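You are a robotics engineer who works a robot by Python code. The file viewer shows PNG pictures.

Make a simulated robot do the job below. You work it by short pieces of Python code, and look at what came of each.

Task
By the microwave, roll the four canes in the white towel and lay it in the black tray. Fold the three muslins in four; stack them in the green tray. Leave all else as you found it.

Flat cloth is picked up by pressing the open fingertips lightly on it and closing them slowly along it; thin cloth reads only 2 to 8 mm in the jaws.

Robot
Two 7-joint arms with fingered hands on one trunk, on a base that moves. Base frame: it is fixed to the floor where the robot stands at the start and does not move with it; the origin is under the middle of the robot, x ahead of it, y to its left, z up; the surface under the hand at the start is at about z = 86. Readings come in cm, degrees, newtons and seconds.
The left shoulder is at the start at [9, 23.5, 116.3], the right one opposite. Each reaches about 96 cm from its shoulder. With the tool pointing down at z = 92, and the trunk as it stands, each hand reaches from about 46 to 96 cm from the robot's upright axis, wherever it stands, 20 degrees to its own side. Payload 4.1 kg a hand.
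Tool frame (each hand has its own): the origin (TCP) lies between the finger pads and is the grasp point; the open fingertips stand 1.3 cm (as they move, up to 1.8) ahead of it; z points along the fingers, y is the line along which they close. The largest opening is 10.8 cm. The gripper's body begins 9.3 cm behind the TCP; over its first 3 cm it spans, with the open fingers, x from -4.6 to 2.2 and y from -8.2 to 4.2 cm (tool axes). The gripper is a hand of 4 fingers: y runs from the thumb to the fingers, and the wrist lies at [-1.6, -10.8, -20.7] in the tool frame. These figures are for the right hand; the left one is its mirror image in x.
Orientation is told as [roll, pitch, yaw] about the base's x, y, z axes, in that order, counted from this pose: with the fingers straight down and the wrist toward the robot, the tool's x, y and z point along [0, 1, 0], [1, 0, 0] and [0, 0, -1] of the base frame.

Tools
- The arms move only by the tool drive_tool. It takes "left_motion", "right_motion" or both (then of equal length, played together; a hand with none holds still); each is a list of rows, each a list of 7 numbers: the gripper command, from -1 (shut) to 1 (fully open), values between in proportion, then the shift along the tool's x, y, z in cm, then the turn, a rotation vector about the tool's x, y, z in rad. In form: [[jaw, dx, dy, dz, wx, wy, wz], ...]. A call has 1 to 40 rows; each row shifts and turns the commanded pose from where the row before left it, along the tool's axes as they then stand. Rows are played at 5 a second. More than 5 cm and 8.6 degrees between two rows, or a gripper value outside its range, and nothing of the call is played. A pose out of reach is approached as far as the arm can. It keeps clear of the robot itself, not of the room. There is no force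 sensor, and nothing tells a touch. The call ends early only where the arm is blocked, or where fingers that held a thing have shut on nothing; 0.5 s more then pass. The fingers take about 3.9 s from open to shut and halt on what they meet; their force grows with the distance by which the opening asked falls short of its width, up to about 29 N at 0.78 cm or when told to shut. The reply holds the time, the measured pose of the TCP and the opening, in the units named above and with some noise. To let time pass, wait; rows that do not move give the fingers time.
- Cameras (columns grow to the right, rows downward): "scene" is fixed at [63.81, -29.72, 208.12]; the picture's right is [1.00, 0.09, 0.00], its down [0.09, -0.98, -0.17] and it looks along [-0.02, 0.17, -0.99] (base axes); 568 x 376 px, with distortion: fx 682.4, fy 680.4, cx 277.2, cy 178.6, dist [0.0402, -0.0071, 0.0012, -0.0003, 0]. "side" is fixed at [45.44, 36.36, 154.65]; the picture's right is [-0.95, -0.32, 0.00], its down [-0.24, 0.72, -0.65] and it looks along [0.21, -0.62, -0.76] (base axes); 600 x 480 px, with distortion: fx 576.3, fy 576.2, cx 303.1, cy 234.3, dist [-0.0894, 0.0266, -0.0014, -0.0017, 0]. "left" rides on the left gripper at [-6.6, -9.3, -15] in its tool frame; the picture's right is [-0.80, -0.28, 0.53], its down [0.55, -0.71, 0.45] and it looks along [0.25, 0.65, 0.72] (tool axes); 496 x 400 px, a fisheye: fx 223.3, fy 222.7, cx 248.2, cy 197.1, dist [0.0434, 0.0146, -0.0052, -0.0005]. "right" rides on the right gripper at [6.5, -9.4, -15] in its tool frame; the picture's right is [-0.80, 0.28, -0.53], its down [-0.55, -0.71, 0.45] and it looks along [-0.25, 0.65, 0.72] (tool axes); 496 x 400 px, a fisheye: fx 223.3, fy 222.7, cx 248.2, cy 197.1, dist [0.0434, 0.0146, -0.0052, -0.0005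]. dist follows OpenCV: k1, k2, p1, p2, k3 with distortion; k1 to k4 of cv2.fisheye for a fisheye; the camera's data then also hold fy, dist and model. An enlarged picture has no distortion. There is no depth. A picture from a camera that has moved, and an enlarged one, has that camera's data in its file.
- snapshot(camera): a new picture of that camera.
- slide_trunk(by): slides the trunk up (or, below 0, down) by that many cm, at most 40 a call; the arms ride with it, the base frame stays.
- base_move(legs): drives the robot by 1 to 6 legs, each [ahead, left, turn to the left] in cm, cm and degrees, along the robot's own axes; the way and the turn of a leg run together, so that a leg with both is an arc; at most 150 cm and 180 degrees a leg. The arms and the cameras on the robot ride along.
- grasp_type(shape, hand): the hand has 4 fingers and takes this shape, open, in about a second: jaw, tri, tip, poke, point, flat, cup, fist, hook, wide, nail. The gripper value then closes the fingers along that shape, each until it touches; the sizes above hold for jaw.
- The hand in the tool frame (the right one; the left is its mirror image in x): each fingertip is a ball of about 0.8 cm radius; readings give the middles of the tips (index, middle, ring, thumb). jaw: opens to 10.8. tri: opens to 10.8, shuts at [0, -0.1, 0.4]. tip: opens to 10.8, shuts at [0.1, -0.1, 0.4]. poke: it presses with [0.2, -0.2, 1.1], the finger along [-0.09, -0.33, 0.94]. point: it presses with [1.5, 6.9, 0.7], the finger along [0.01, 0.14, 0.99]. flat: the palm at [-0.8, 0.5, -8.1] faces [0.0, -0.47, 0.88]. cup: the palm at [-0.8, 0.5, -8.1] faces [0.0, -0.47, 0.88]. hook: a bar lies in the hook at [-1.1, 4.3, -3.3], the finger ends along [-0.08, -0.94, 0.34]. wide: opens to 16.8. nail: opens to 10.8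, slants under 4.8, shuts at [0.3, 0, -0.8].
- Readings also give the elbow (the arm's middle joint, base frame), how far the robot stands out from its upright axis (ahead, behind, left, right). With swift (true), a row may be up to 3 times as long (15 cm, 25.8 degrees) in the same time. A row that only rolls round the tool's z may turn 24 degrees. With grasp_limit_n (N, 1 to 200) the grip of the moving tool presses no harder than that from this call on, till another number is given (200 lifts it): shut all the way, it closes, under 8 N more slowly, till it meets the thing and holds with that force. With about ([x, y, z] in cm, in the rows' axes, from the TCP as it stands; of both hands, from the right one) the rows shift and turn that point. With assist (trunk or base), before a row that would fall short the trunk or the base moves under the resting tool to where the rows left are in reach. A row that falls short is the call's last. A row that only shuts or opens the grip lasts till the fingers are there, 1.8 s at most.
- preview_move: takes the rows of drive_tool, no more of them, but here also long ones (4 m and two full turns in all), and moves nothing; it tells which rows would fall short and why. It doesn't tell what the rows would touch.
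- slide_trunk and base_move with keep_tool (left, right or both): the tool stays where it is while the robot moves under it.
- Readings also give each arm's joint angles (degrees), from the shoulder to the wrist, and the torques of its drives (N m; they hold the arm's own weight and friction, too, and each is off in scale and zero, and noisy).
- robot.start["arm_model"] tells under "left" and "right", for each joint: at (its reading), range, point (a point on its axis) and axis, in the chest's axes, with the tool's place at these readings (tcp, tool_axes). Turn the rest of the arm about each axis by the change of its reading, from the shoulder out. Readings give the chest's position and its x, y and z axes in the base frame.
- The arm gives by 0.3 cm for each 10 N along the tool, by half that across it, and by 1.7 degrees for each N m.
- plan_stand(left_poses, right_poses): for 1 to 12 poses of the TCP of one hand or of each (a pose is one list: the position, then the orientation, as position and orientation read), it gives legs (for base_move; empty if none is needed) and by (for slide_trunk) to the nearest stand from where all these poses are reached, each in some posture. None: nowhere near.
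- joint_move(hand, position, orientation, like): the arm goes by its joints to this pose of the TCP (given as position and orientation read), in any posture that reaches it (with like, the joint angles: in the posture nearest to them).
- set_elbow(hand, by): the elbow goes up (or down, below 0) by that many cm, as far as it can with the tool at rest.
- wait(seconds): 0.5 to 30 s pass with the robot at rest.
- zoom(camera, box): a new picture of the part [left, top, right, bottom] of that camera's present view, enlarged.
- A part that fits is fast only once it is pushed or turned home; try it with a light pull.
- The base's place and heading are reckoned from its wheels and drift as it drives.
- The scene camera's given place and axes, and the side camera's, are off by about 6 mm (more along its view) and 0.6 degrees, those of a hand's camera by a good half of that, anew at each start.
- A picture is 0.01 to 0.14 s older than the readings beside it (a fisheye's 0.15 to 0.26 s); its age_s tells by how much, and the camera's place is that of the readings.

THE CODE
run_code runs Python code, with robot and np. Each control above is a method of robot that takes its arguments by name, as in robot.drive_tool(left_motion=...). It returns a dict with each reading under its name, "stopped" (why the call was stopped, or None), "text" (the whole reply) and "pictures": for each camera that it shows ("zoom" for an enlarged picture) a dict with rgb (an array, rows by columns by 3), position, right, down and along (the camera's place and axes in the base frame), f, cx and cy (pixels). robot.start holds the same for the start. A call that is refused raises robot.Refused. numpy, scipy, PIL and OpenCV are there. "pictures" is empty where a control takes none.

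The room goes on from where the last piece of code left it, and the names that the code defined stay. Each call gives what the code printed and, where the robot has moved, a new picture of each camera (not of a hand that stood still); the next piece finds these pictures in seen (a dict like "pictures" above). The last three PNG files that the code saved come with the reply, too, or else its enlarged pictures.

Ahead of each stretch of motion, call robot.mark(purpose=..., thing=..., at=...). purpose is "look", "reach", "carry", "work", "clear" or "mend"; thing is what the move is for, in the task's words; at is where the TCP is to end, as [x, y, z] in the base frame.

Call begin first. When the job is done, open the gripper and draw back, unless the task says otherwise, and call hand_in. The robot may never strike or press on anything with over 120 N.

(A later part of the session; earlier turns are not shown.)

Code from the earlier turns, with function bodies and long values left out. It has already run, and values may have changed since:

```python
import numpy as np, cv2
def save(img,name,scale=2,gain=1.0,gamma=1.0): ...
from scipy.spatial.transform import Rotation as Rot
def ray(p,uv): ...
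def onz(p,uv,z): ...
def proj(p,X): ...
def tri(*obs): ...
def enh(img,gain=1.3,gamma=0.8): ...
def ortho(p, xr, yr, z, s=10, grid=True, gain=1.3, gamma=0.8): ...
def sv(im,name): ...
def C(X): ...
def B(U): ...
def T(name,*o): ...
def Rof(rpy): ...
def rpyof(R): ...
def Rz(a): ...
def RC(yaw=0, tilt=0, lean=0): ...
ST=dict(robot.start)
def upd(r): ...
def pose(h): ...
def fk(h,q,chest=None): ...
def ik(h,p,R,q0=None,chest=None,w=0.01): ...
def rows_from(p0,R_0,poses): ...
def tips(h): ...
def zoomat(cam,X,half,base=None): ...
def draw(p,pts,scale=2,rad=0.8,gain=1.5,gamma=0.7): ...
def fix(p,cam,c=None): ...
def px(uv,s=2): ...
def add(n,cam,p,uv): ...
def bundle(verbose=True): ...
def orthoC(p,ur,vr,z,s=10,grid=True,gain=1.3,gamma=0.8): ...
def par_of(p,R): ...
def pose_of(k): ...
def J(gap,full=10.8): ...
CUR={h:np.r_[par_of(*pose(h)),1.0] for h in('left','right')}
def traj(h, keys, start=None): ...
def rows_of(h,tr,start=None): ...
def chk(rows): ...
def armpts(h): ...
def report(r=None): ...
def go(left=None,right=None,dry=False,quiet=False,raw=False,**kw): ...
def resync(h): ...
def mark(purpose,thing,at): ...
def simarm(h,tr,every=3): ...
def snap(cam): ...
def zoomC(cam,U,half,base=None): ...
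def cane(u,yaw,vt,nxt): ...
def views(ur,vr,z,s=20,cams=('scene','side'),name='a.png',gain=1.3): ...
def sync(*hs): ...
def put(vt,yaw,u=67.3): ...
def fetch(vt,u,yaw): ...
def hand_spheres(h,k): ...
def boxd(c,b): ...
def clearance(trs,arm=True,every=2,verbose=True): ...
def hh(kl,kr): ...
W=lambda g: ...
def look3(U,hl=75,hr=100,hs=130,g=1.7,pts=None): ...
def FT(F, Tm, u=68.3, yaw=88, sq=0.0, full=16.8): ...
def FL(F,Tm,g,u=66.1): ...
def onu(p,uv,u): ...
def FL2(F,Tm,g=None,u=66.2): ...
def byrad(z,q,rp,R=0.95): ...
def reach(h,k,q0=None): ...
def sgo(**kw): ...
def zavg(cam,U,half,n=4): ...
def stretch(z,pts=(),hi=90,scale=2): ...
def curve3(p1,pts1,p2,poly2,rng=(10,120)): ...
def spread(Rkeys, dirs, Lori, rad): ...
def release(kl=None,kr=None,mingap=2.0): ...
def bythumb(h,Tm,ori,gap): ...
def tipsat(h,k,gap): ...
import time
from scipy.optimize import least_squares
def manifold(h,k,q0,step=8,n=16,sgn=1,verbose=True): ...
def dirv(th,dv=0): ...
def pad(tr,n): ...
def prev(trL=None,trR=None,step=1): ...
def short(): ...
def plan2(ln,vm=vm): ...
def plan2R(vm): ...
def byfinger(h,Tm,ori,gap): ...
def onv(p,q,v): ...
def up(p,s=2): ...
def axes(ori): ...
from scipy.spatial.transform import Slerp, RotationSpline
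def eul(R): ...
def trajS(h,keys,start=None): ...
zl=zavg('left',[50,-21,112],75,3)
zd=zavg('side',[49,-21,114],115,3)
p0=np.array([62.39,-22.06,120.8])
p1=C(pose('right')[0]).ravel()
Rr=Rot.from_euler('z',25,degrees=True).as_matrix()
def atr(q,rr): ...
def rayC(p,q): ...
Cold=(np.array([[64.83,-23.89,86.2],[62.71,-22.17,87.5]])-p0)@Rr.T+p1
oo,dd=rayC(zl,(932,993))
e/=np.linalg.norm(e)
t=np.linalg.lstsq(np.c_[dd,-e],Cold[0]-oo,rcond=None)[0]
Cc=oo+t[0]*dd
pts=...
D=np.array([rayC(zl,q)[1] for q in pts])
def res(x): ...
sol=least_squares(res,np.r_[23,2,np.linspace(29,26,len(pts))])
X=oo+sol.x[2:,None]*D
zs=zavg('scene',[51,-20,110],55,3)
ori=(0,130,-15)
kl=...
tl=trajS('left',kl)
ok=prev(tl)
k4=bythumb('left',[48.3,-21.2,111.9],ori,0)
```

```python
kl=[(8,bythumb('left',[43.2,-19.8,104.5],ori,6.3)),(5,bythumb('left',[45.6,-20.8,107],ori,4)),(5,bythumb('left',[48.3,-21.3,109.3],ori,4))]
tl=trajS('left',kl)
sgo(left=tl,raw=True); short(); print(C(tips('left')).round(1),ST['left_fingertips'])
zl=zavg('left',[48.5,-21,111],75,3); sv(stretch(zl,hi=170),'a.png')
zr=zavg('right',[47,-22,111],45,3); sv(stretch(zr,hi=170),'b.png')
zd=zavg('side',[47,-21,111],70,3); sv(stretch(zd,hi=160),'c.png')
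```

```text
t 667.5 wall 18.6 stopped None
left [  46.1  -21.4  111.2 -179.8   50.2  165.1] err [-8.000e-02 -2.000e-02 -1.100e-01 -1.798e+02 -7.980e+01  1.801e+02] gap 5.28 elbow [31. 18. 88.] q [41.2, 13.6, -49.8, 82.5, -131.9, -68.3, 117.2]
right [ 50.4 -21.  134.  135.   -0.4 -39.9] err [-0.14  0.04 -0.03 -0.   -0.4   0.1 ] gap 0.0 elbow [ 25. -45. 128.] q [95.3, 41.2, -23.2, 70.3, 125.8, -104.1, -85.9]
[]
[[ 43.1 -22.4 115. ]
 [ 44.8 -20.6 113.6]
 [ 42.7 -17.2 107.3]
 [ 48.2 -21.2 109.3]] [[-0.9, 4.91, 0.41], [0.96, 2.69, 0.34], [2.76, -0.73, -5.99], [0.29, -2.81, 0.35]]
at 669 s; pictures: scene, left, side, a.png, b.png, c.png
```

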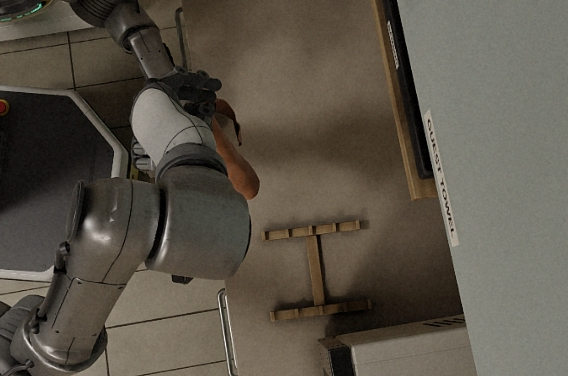

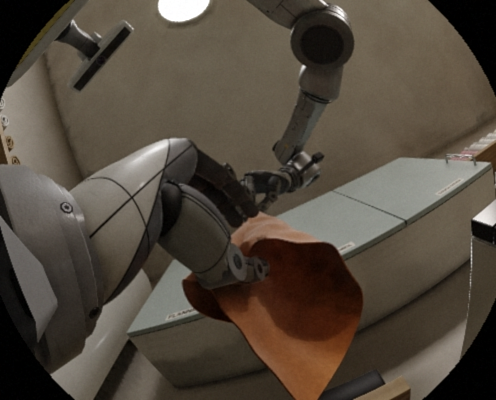

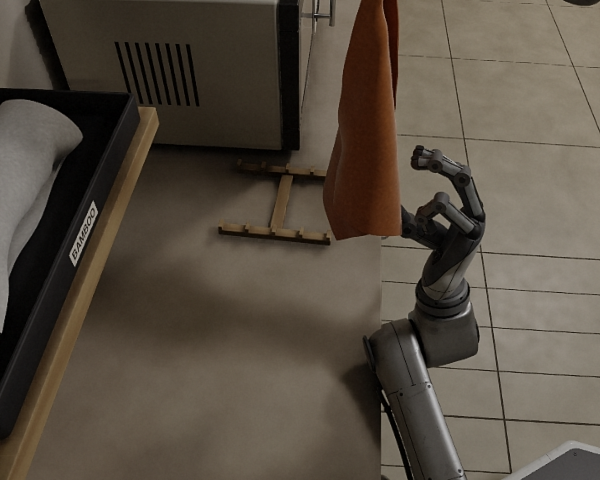

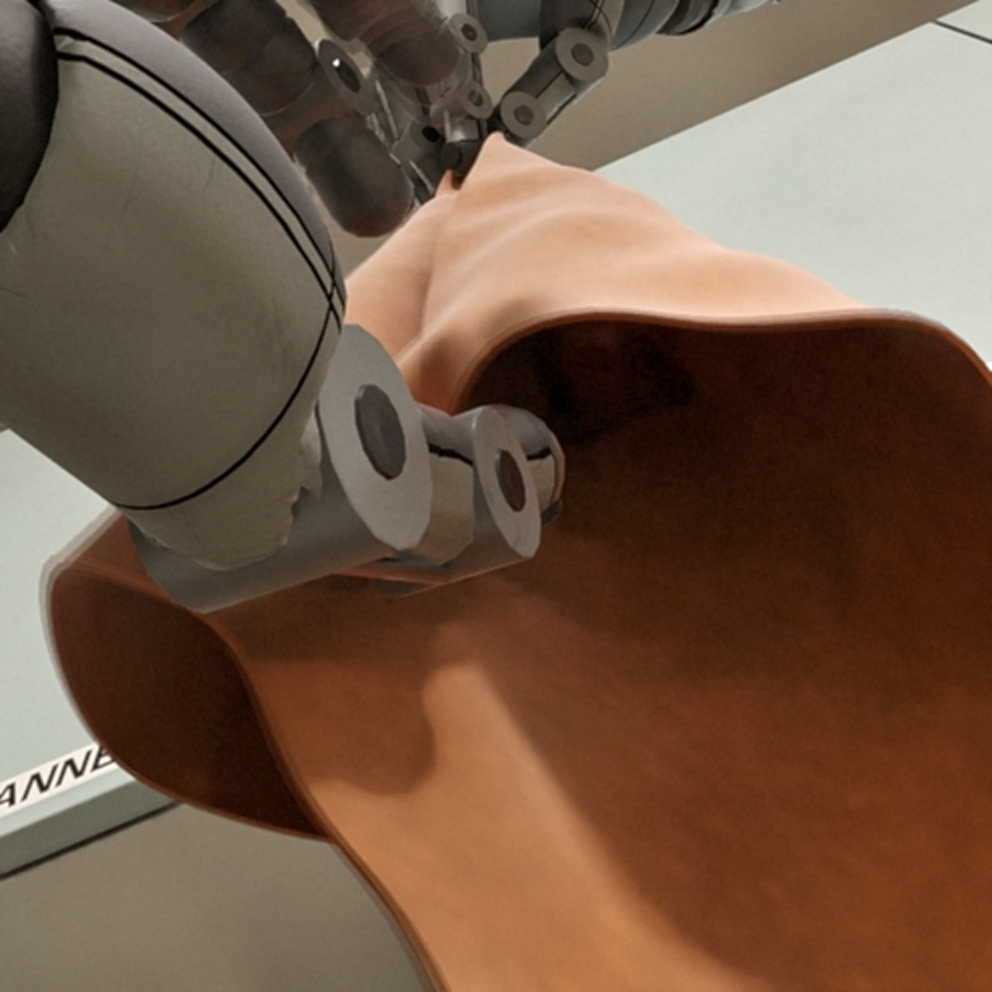

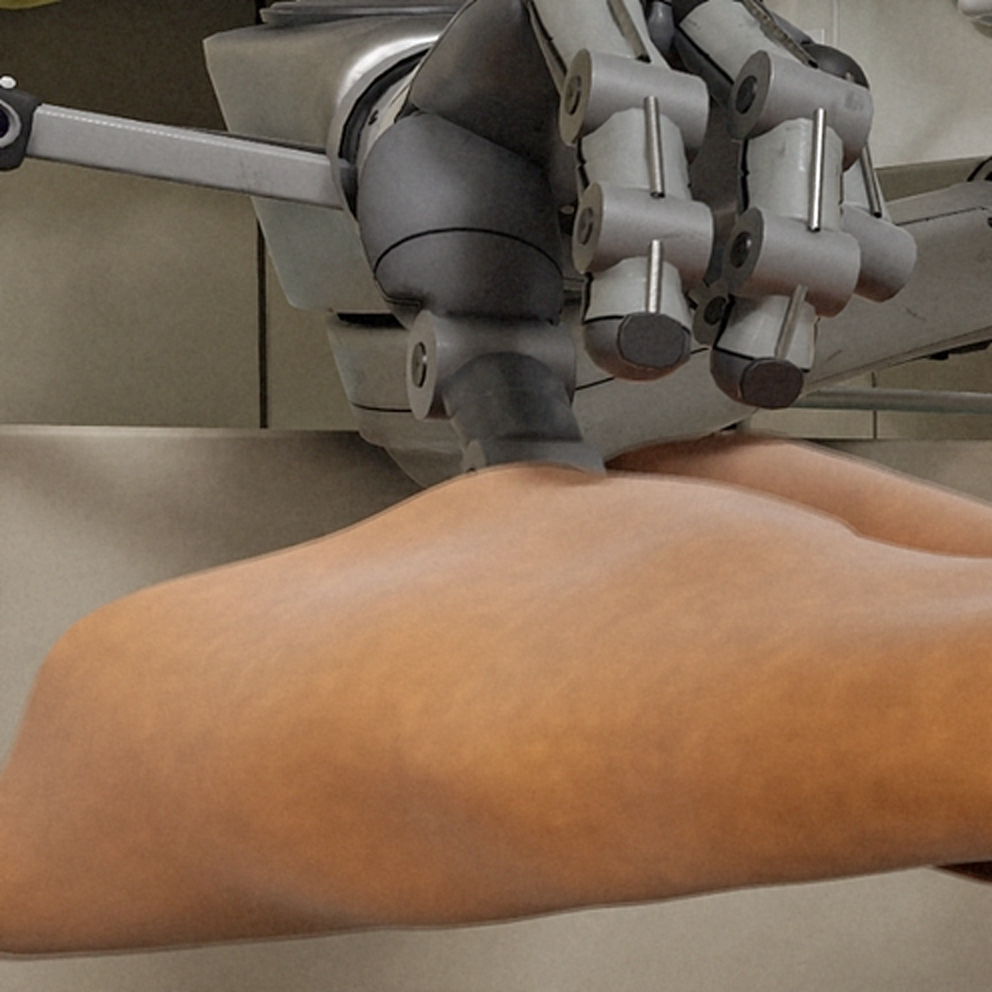

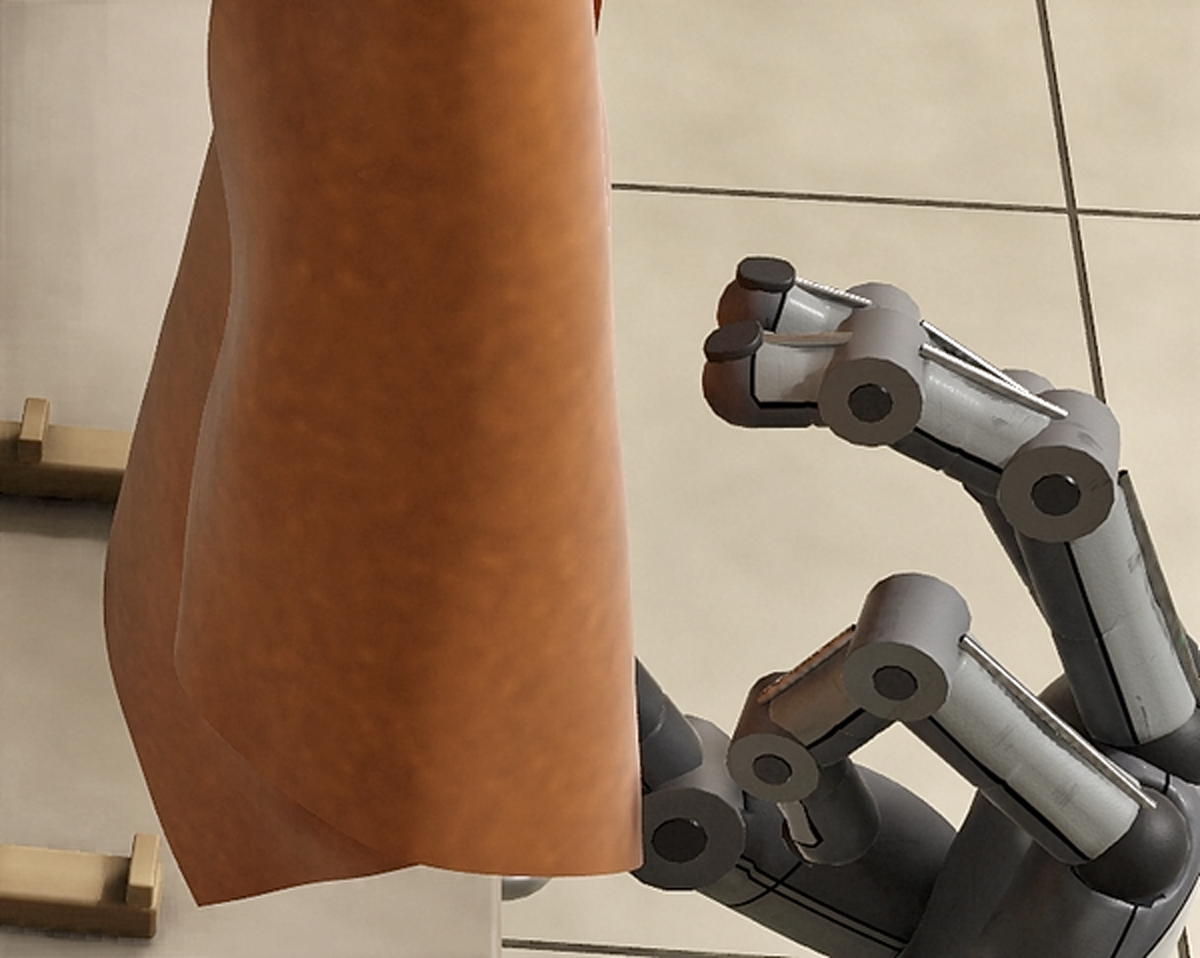

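```python
time.sleep(2)
zl=zavg('left',[49.5,-22,112],42,14); sv(stretch(zl,hi=45),'a.png')
print(ST['left_fingertips'])
```

```text
[[-0.9, 4.91, 0.41], [0.96, 2.69, 0.34], [2.76, -0.73, -5.99], [0.29, -2.81, 0.35]]
at 669 s; pictures: a.png
```

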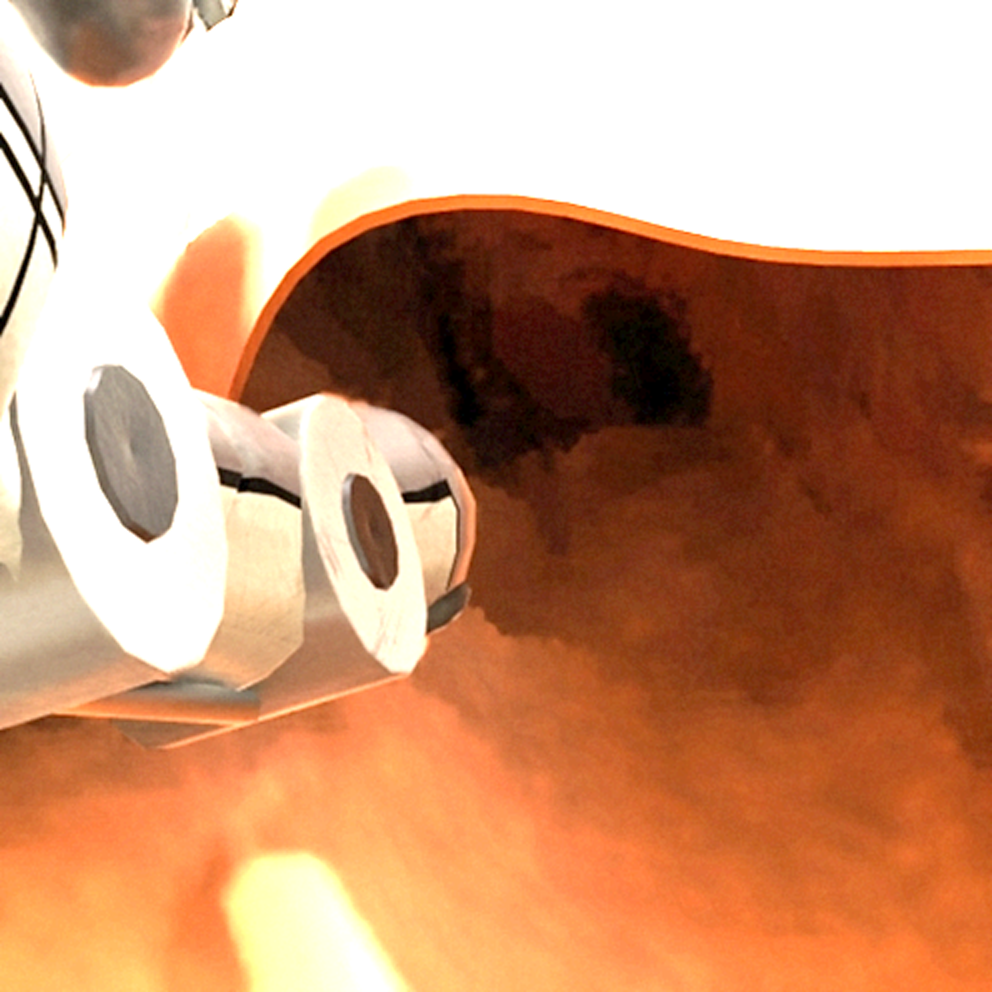

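```python
kl=[(3,bythumb('left',[49.1,-21.5,110.8],ori,3.8)),(4,bythumb('left',[48.9,-21.4,111.7],ori,2.0)),(4,bythumb('left',[48.5,-21.3,111.9],ori,0)),(4,bythumb('left',[48.5,-21.3,111.9],ori,0))]
tl=trajS('left',kl); clearance({'left':tl})
sgo(left=tl,raw=True,grasp_limit_n=200); short(); print(C(tips('left')).round(1),ST['left_fingertips'])
zl=zavg('left',[48.5,-21,112],65,3); sv(stretch(zl,hi=150),'a.png')
zr=zavg('right',[47,-22,111],45,3); sv(stretch(zr,hi=170),'b.png')
zd=zavg('side',[47,-21,111],70,3); sv(stretch(zd,hi=160),'c.png')
```

```text
close: {('left', 'counter'): (2.2, 10, 9)} hands (25.7, 2, (np.int64(4), np.int64(12)))
t 673.0 wall 19.3 stopped None
left [  47.7  -21.1  112.3 -179.8   50.1  165.1] err [-1.000e-02 -2.000e-02 -1.000e-01 -1.798e+02 -7.990e+01  1.801e+02] gap 0.02 elbow [32. 18. 89.] q [42.7, 14.4, -48.9, 81.8, -130.8, -67.8, 118.2]
right [ 50.4 -21.  133.9 135.   -0.3 -40. ] err [-0.1   0.05 -0.08 -0.   -0.3   0.  ] gap 0.0 elbow [ 25. -45. 128.] q [95.2, 41.3, -23.2, 70.6, 125.9, -103.9, -85.7]
[]
[[ 47.2 -22.6 113.1]
 [ 47.8 -20.4 113. ]
 [ 43.3 -16.8 107.9]
 [ 47.5 -21.4 112.4]] [[-1.34, 0.96, 0.52], [0.82, 0.52, 0.33], [2.67, -0.48, -7.13], [-0.31, 0.21, -0.05]]
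at 675 s; pictures: scene, left, side, a.png, b.png, c.png
```

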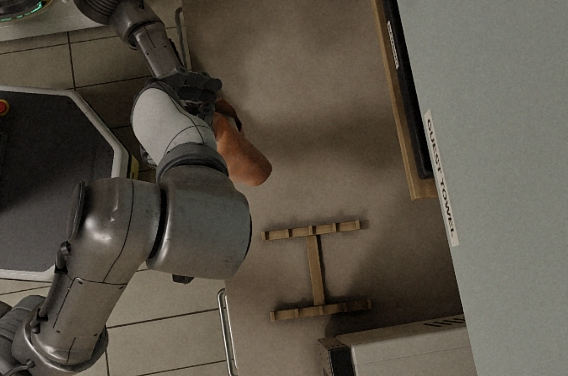

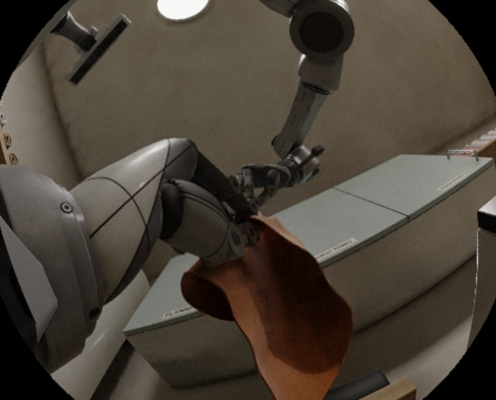

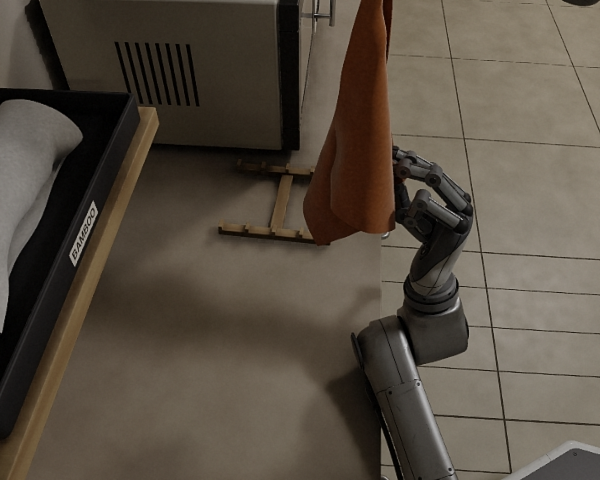

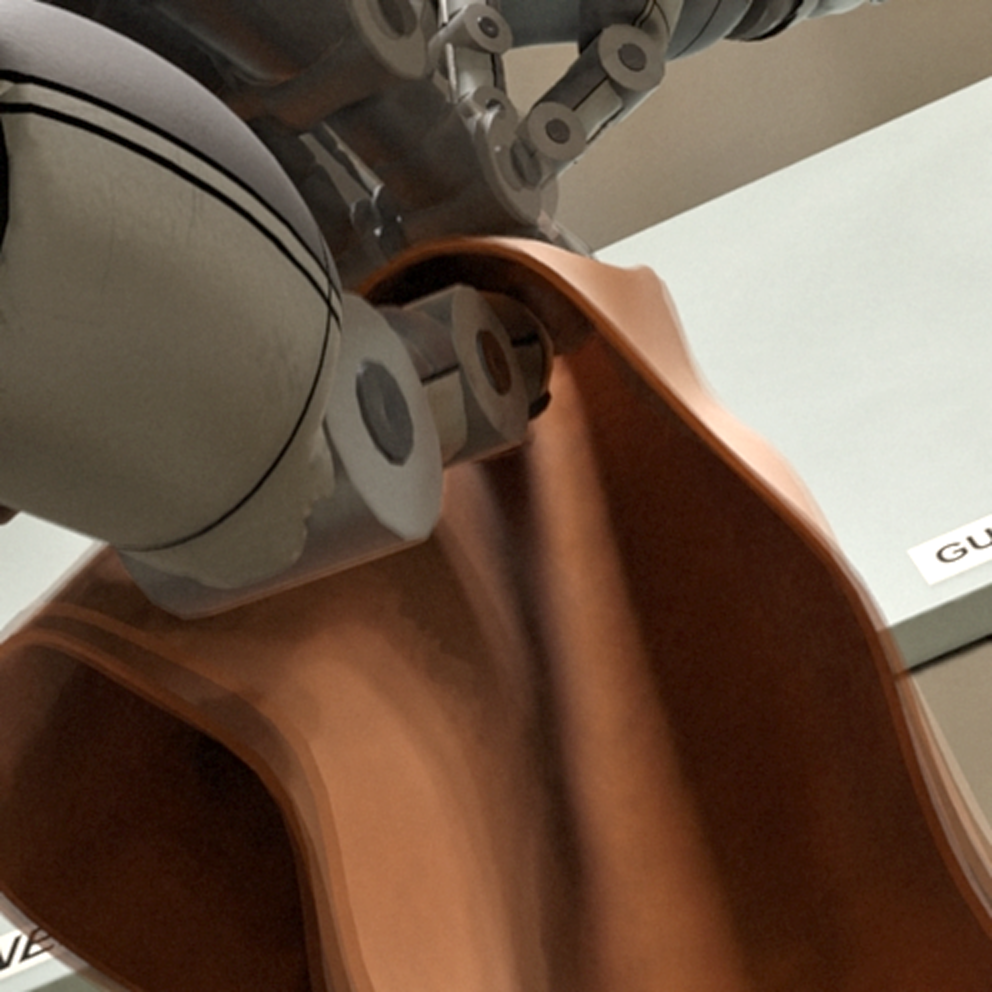

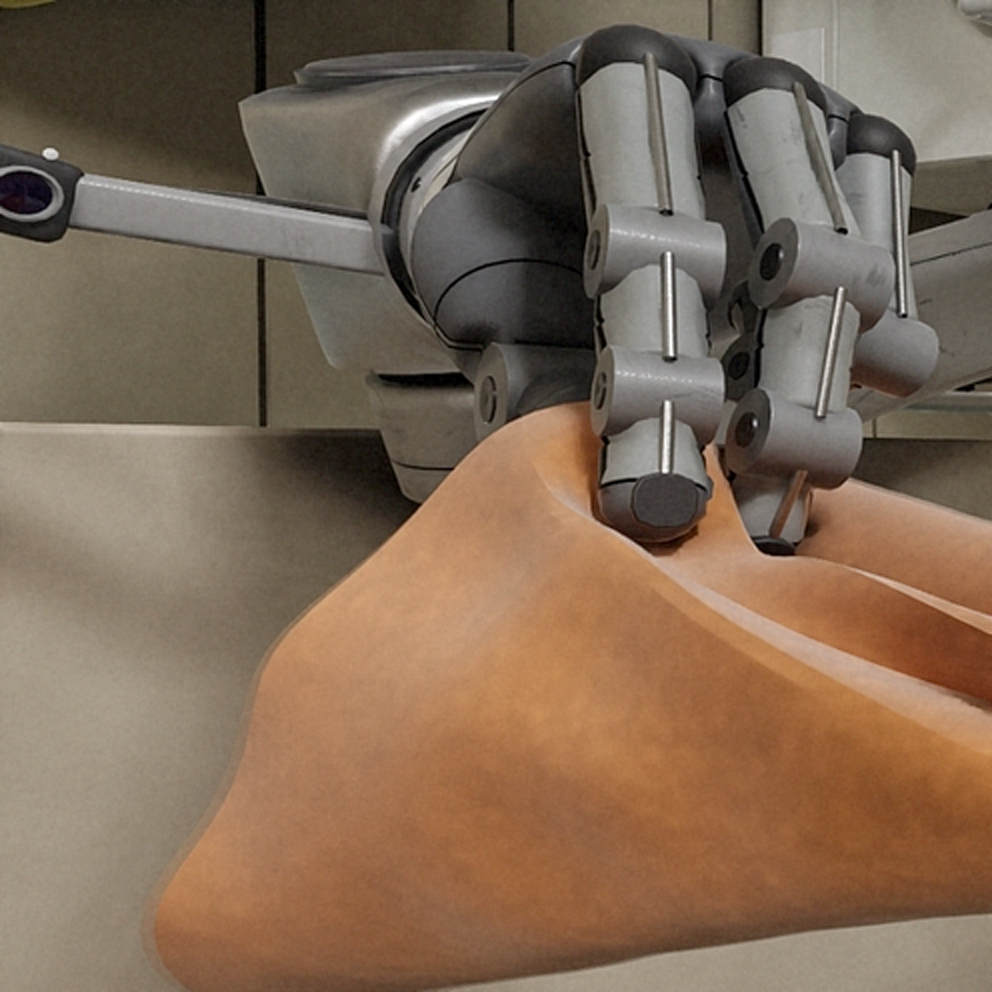

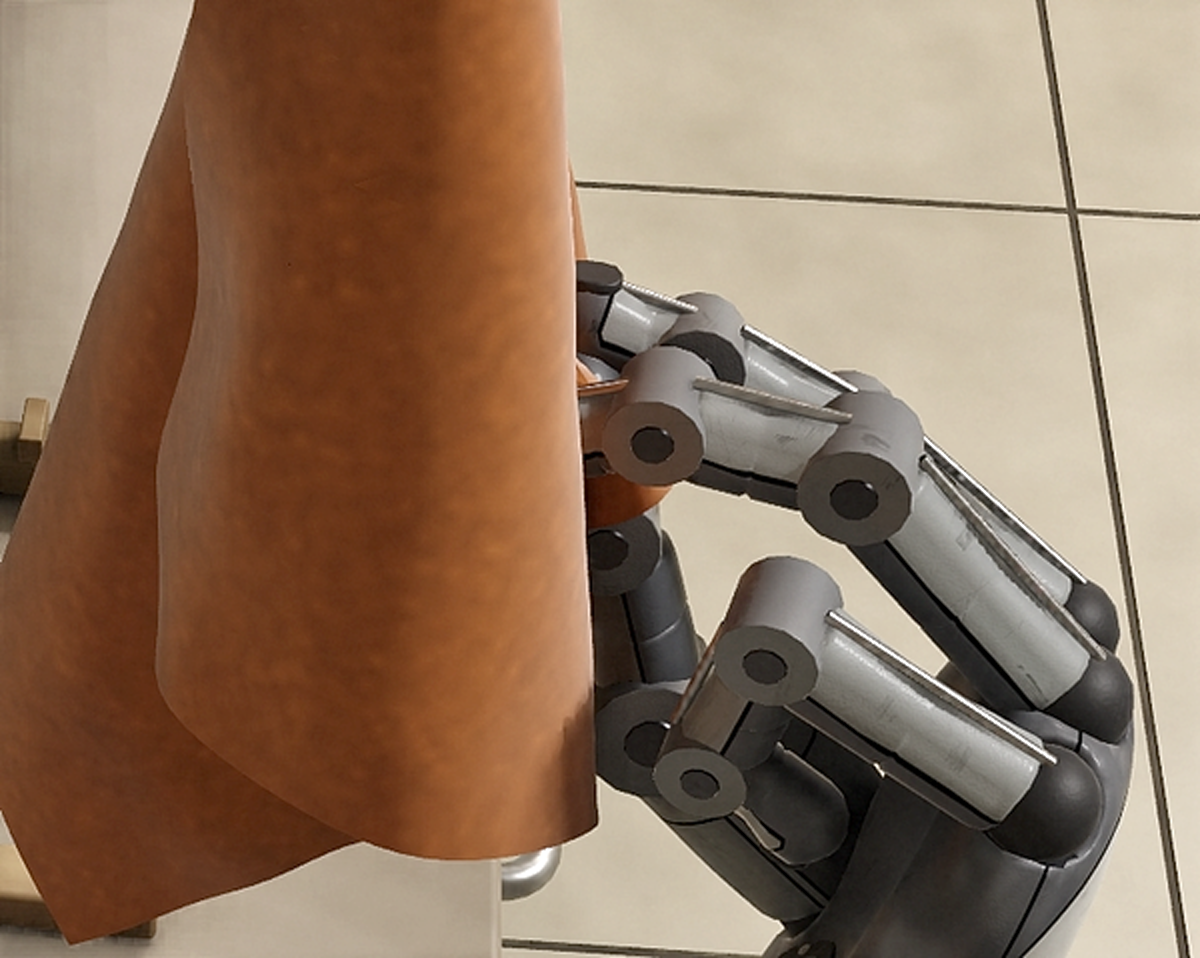

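```python
def arcR(Lp,th,r,dv=0): return list(np.array(Lp)+r*np.array([np.cos(np.radians(th)),dv,np.sin(np.radians(th))]))
Ls=[[46.5,-20,112.3],[46.2,-17.3,112],[46.3,-15,111.5]]
oL=[(-25,100,-5),(-50,50,50),(-68,12,64)]
Rm=Slerp([0,1],Rot.from_matrix([RC(0,130,-15),RC(*oL[2])]))([0.33,0.68]).as_matrix(); oL[0],oL[1]=eul(Rm[0]),eul(Rm[1]); print(np.round(oL,0))
kl=[(n,Lp+list(o)+[-1]) for n,Lp,o in zip((7,6,7),Ls,oL)]
kr=[(n,arcR(Lp,th,r)+list(o)+[-1]) for n,Lp,th,r,o in zip((7,6,7),Ls,(60,33,8),(21,20.8,20.8),[(120,2,-38),(104,5,-31),(90,8,-22)])]
tl=trajS('left',kl); trr=traj('right',kr)
print(chk(rows_of('left',tl)),chk(rows_of('right',trr)),np.linalg.norm(tl[:,:3]-trr[:,:3],axis=1).round(1))
for i in range(0,len(tl),3):
    d=trr[i,:3]-tl[i,:3]; d/=np.linalg.norm(d); print(i,(axes(tl[i,3:6])@d).round(2),(axes(trr[i,3:6])@-d).round(2))
ok=prev(tl,trr); simarm('left',tl,3); simarm('right',trr,4); clearance({'left':tl,'right':trr})
```

```text
[[-127.   57.  116.]
 [ -86.   38.   77.]
 [ -68.   12.   64.]]
(np.float64(0.53), np.float64(6.02)) (np.float64(1.87), np.float64(3.09)) [21.7 21.6 21.4 21.2 21.1 21.  21.  20.9 20.8 20.8 20.8 20.8 20.8 20.7
 20.6 20.5 20.6 20.7 20.8 20.8]
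0 [0.21 0.67 0.71] [0.71 0.09 0.7 ]
3 [0.35 0.63 0.69] [0.79 0.17 0.59]
6 [0.48 0.56 0.68] [0.88 0.22 0.42]
9 [0.55 0.46 0.69] [0.94 0.21 0.25]
12 [0.56 0.39 0.73] [0.98 0.15 0.06]
15 [0.52 0.36 0.78] [ 1.    0.06 -0.11]
18 [0.46 0.39 0.79] [ 0.98 -0.01 -0.23]
['every row is in reach']
0 [  48.  -21.  112. -179.   51.  164.] e 0.0 wrist [ 39. -14.  92.] elbow [32. 18. 89.] [  43.   15.  -49.   82. -130.  -67.  118.]
3 [  47.  -21.  112. -159.   56.  145.] e 0.0 wrist [ 35. -11.  94.] elbow [30. 21. 87.] [  38.   16.  -47.   94. -122.  -51.  103.]
6 [  46.  -20.  112. -127.   57.  116.] e 0.0 wrist [31. -9. 99.] elbow [25. 20. 83.] [  29.   11.  -42.  106. -102.  -32.   71.]
9 [  46.  -19.  112. -102.   50.   92.] e 0.0 wrist [ 28.  -7. 105.] elbow [29. 20. 86.] [ 35.  15. -53. 117. -62. -49.  29.]
12 [ 46. -17. 112. -86.  38.  77.] e 0.0 wrist [ 25.  -7. 110.] elbow [31. 18. 88.] [ 42.  14. -56. 125. -41. -71.   7.]
15 [ 46. -16. 112. -75.  24.  69.] e 0.0 wrist [ 25.  -8. 116.] elbow [33. 13. 91.] [ 49.   9. -53. 128. -28. -93.  -6.]
18 [ 46. -15. 112. -68.  13.  64.] e 0.0 wrist [ 25. -10. 119.] elbow [34. 10. 94.] [  54.    5.  -50.  126.  -21. -107.  -13.]
19 [ 46. -15. 112. -68.  12.  64.] e 0.0 wrist [ 25. -10. 120.] elbow [34. 10. 94.] [  54.    5.  -50.  126.  -21. -108.  -14.]
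0 [ 51. -21. 134. 134.   0. -40.] e 0.0 wrist [ 50. -37. 151.] elbow [ 26. -44. 128.] [  95.   41.  -23.   69.  125. -104.  -87.]
4 [ 55. -20. 132. 125.   1. -39.] e 0.0 wrist [ 52. -36. 149.] elbow [ 26. -44. 127.] [ 95.  39. -27.  68. 119. -98. -84.]
8 [ 59. -19. 129. 115.   3. -36.] e 0.0 wrist [ 54. -34. 146.] elbow [ 27. -42. 126.] [ 94.  37. -31.  66. 113. -91. -78.]
12 [ 64. -17. 123. 104.   5. -31.] e 0.0 wrist [ 58. -32. 141.] elbow [ 29. -40. 124.] [ 93.  32. -36.  62. 107. -84. -71.]
16 [ 66. -16. 117.  94.   7. -25.] e 0.0 wrist [ 60. -29. 135.] elbow [ 30. -39. 121.] [ 90.  29. -40.  62. 102. -78. -62.]
19 [ 67. -15. 114.  90.   8. -22.] e 0.0 wrist [ 61. -28. 132.] elbow [ 30. -38. 120.] [ 88.  28. -41.  62. 101. -75. -59.]
close: {('left', 'counter'): (2.6, 0, 9)} hands (10.4, 19, (np.int64(0), np.int64(15)))
at 675 s; pictures: scene, side
```

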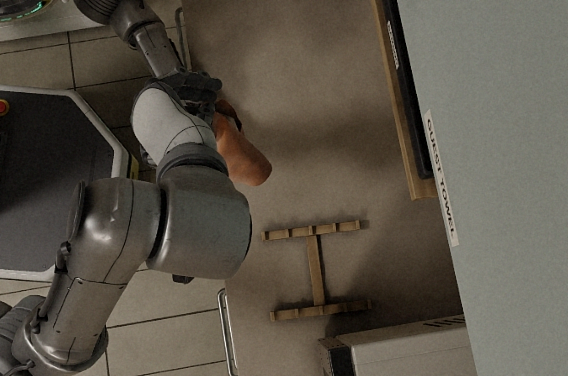

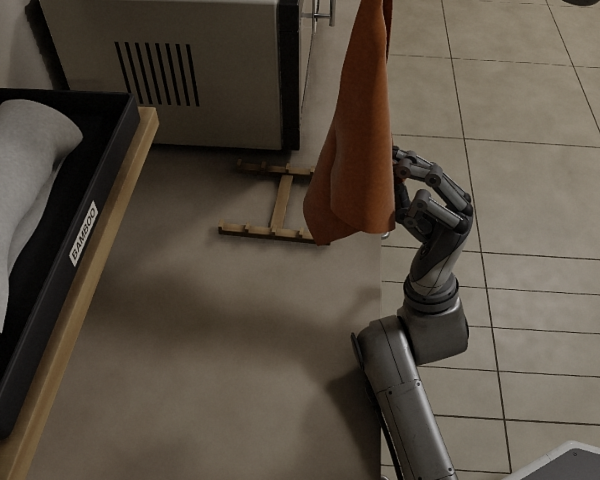

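```python
oL[2]=(-70,14,68)
Rm=Slerp([0,1],Rot.from_matrix([RC(0,130,-15),RC(*oL[2])]))([0.3,0.65]).as_matrix(); oL[0],oL[1]=eul(Rm[0]),eul(Rm[1])
kl=[(n,Lp+list(o)+[-1]) for n,Lp,o in zip((7,6,8),Ls,oL)]
kr=[(n,arcR(Lp,th,r)+list(o)+[-1]) for n,Lp,th,r,o in zip((7,6,8),Ls,(60,33,8),(21,20.9,20.9),[(120,2,-38),(104,5,-31),(90,8,-22)])]
tl=trajS('left',kl); trr=traj('right',kr)
if prev(tl,trr):
    mark('work','orange muslin',trr[-1,:3])
    sgo(left=tl,right=trr,raw=True); short(); time.sleep(3)
    zd=zavg('side',[56,-15,102],150,2); sv(stretch(zd,hi=160),'a.png')
    zs=zavg('scene',[56,-15,104],110,2); sv(stretch(zs,hi=170),'b.png')
    zl=zavg('left',[54,-15,104],140,2); sv(stretch(zl,hi=170),'c.png')
```

```text
['every row is in reach']
t 679.6 wall 25.4 stopped None
left [ 46.3 -15.  111.4 -69.8  14.   68. ] err [-0.03 -0.01 -0.13  0.2  -0.    0.  ] gap 0.0 elbow [36. 12. 95.] q [55.2, 9.6, -54.7, 127.4, -22.1, -106.1, -9.3]
right [ 67.  -15.  114.3  89.8   7.7 -22.2] err [-0.03 -0.03 -0.07 -0.2  -0.3  -0.2 ] gap 0.0 elbow [ 30. -38. 120.] q [87.9, 28.3, -40.5, 63.6, 99.3, -75.5, -57.4]
[]
at 680 s; pictures: scene, right, left, side, a.png, b.png, c.png
```

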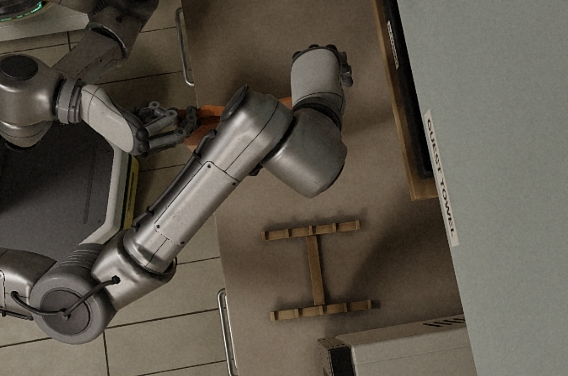

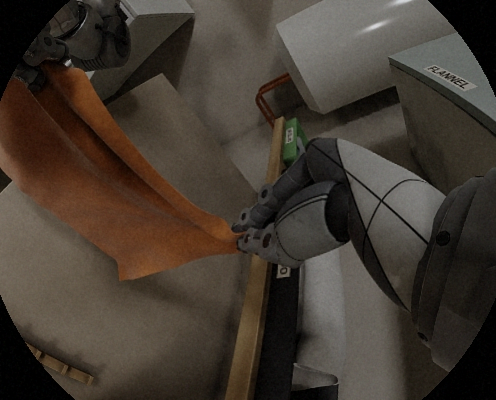

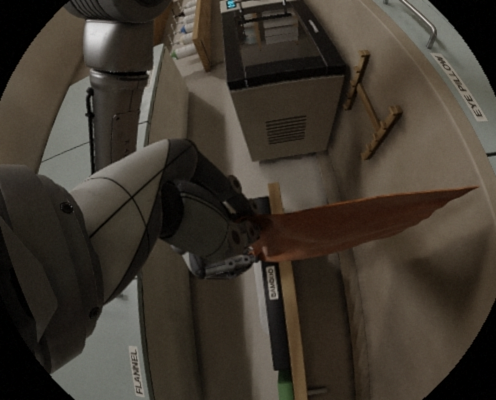

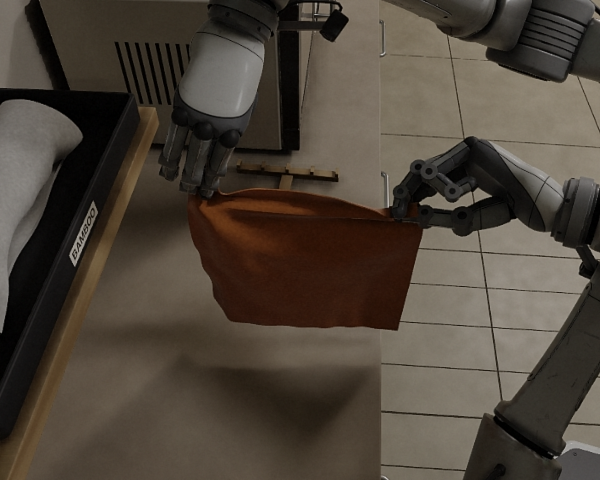

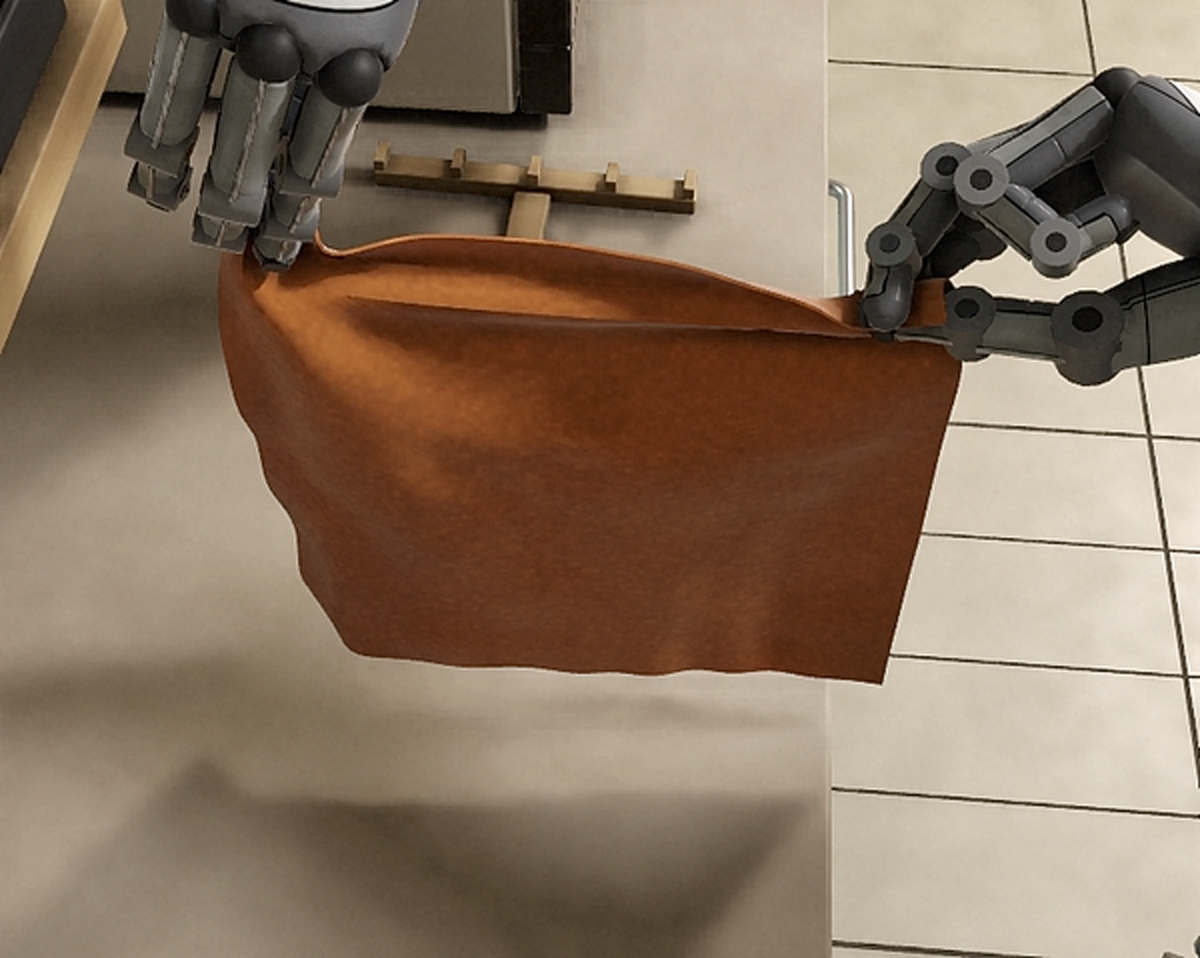

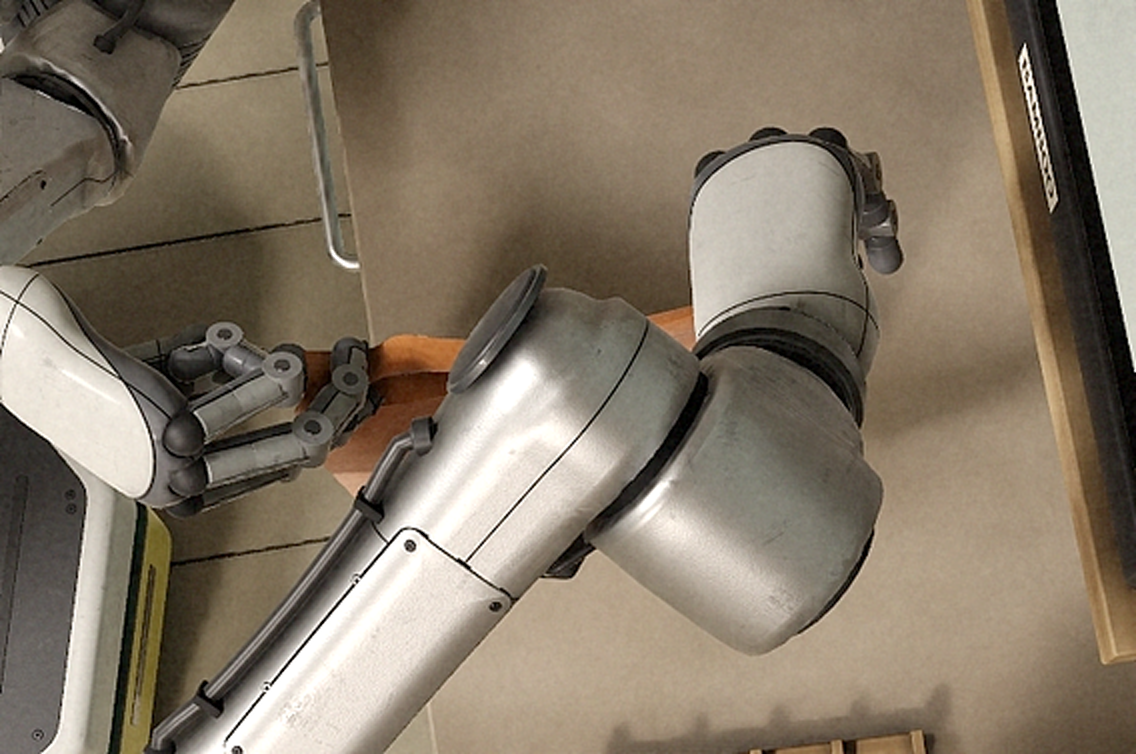

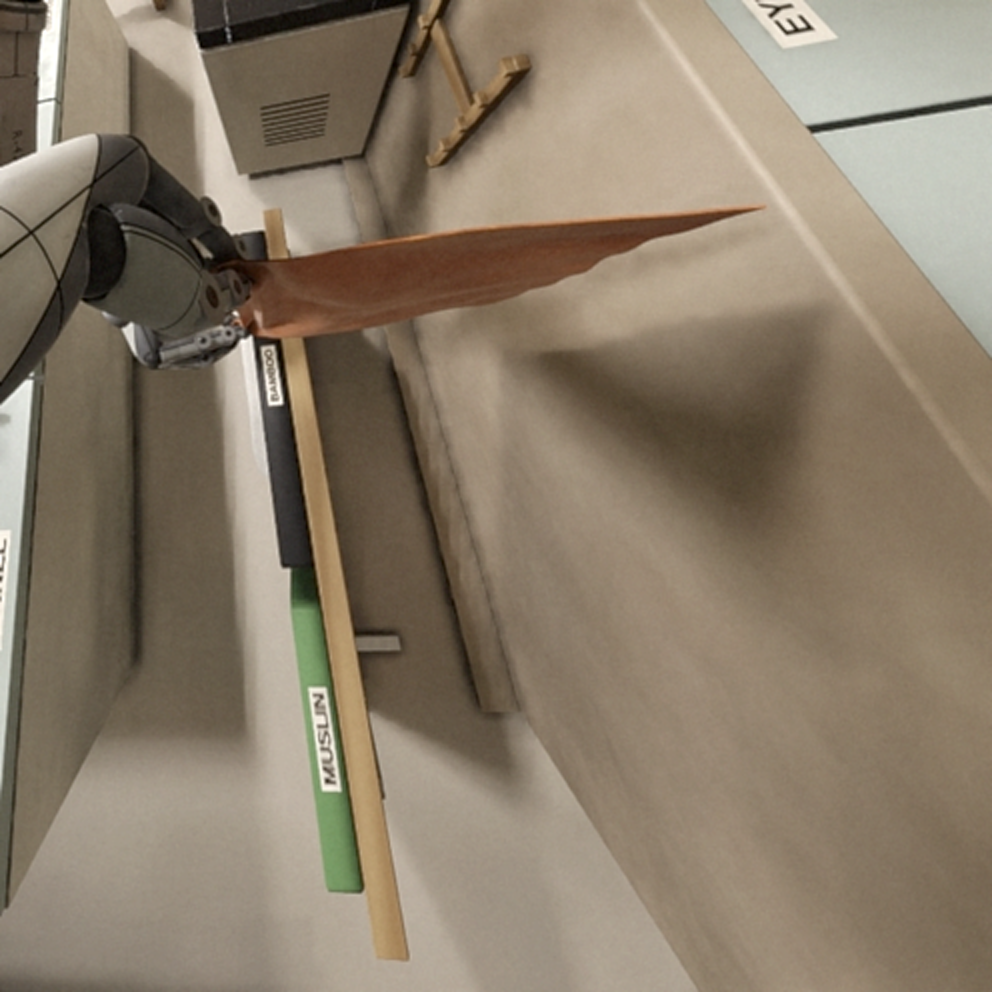

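```python
zd2=zavg('side',[48,-15,111],55,4); sv(stretch(zd2,hi=130),'a.png')
zr=zavg('right',[56,-15,106],150,3); sv(stretch(zr,hi=150),'b.png')
zr2=zavg('right',[47,-15,111],45,5); sv(stretch(zr2,hi=130),'c.png')
print(C(tips('left')).round(1),C(tips('right')).round(1))
```

```text
[[ 47.  -16.2 110.6]
 [ 46.7 -14.7 112.1]
 [ 40.4 -15.3 116.2]
 [ 46.2 -15.5 111.3]] [[ 66.3 -14.6 113.6]
 [ 68.  -14.9 114.2]
 [ 69.6 -15.2 115.4]
 [ 66.9 -15.2 113.9]]
at 680 s; pictures: a.png, b.png, c.png
```

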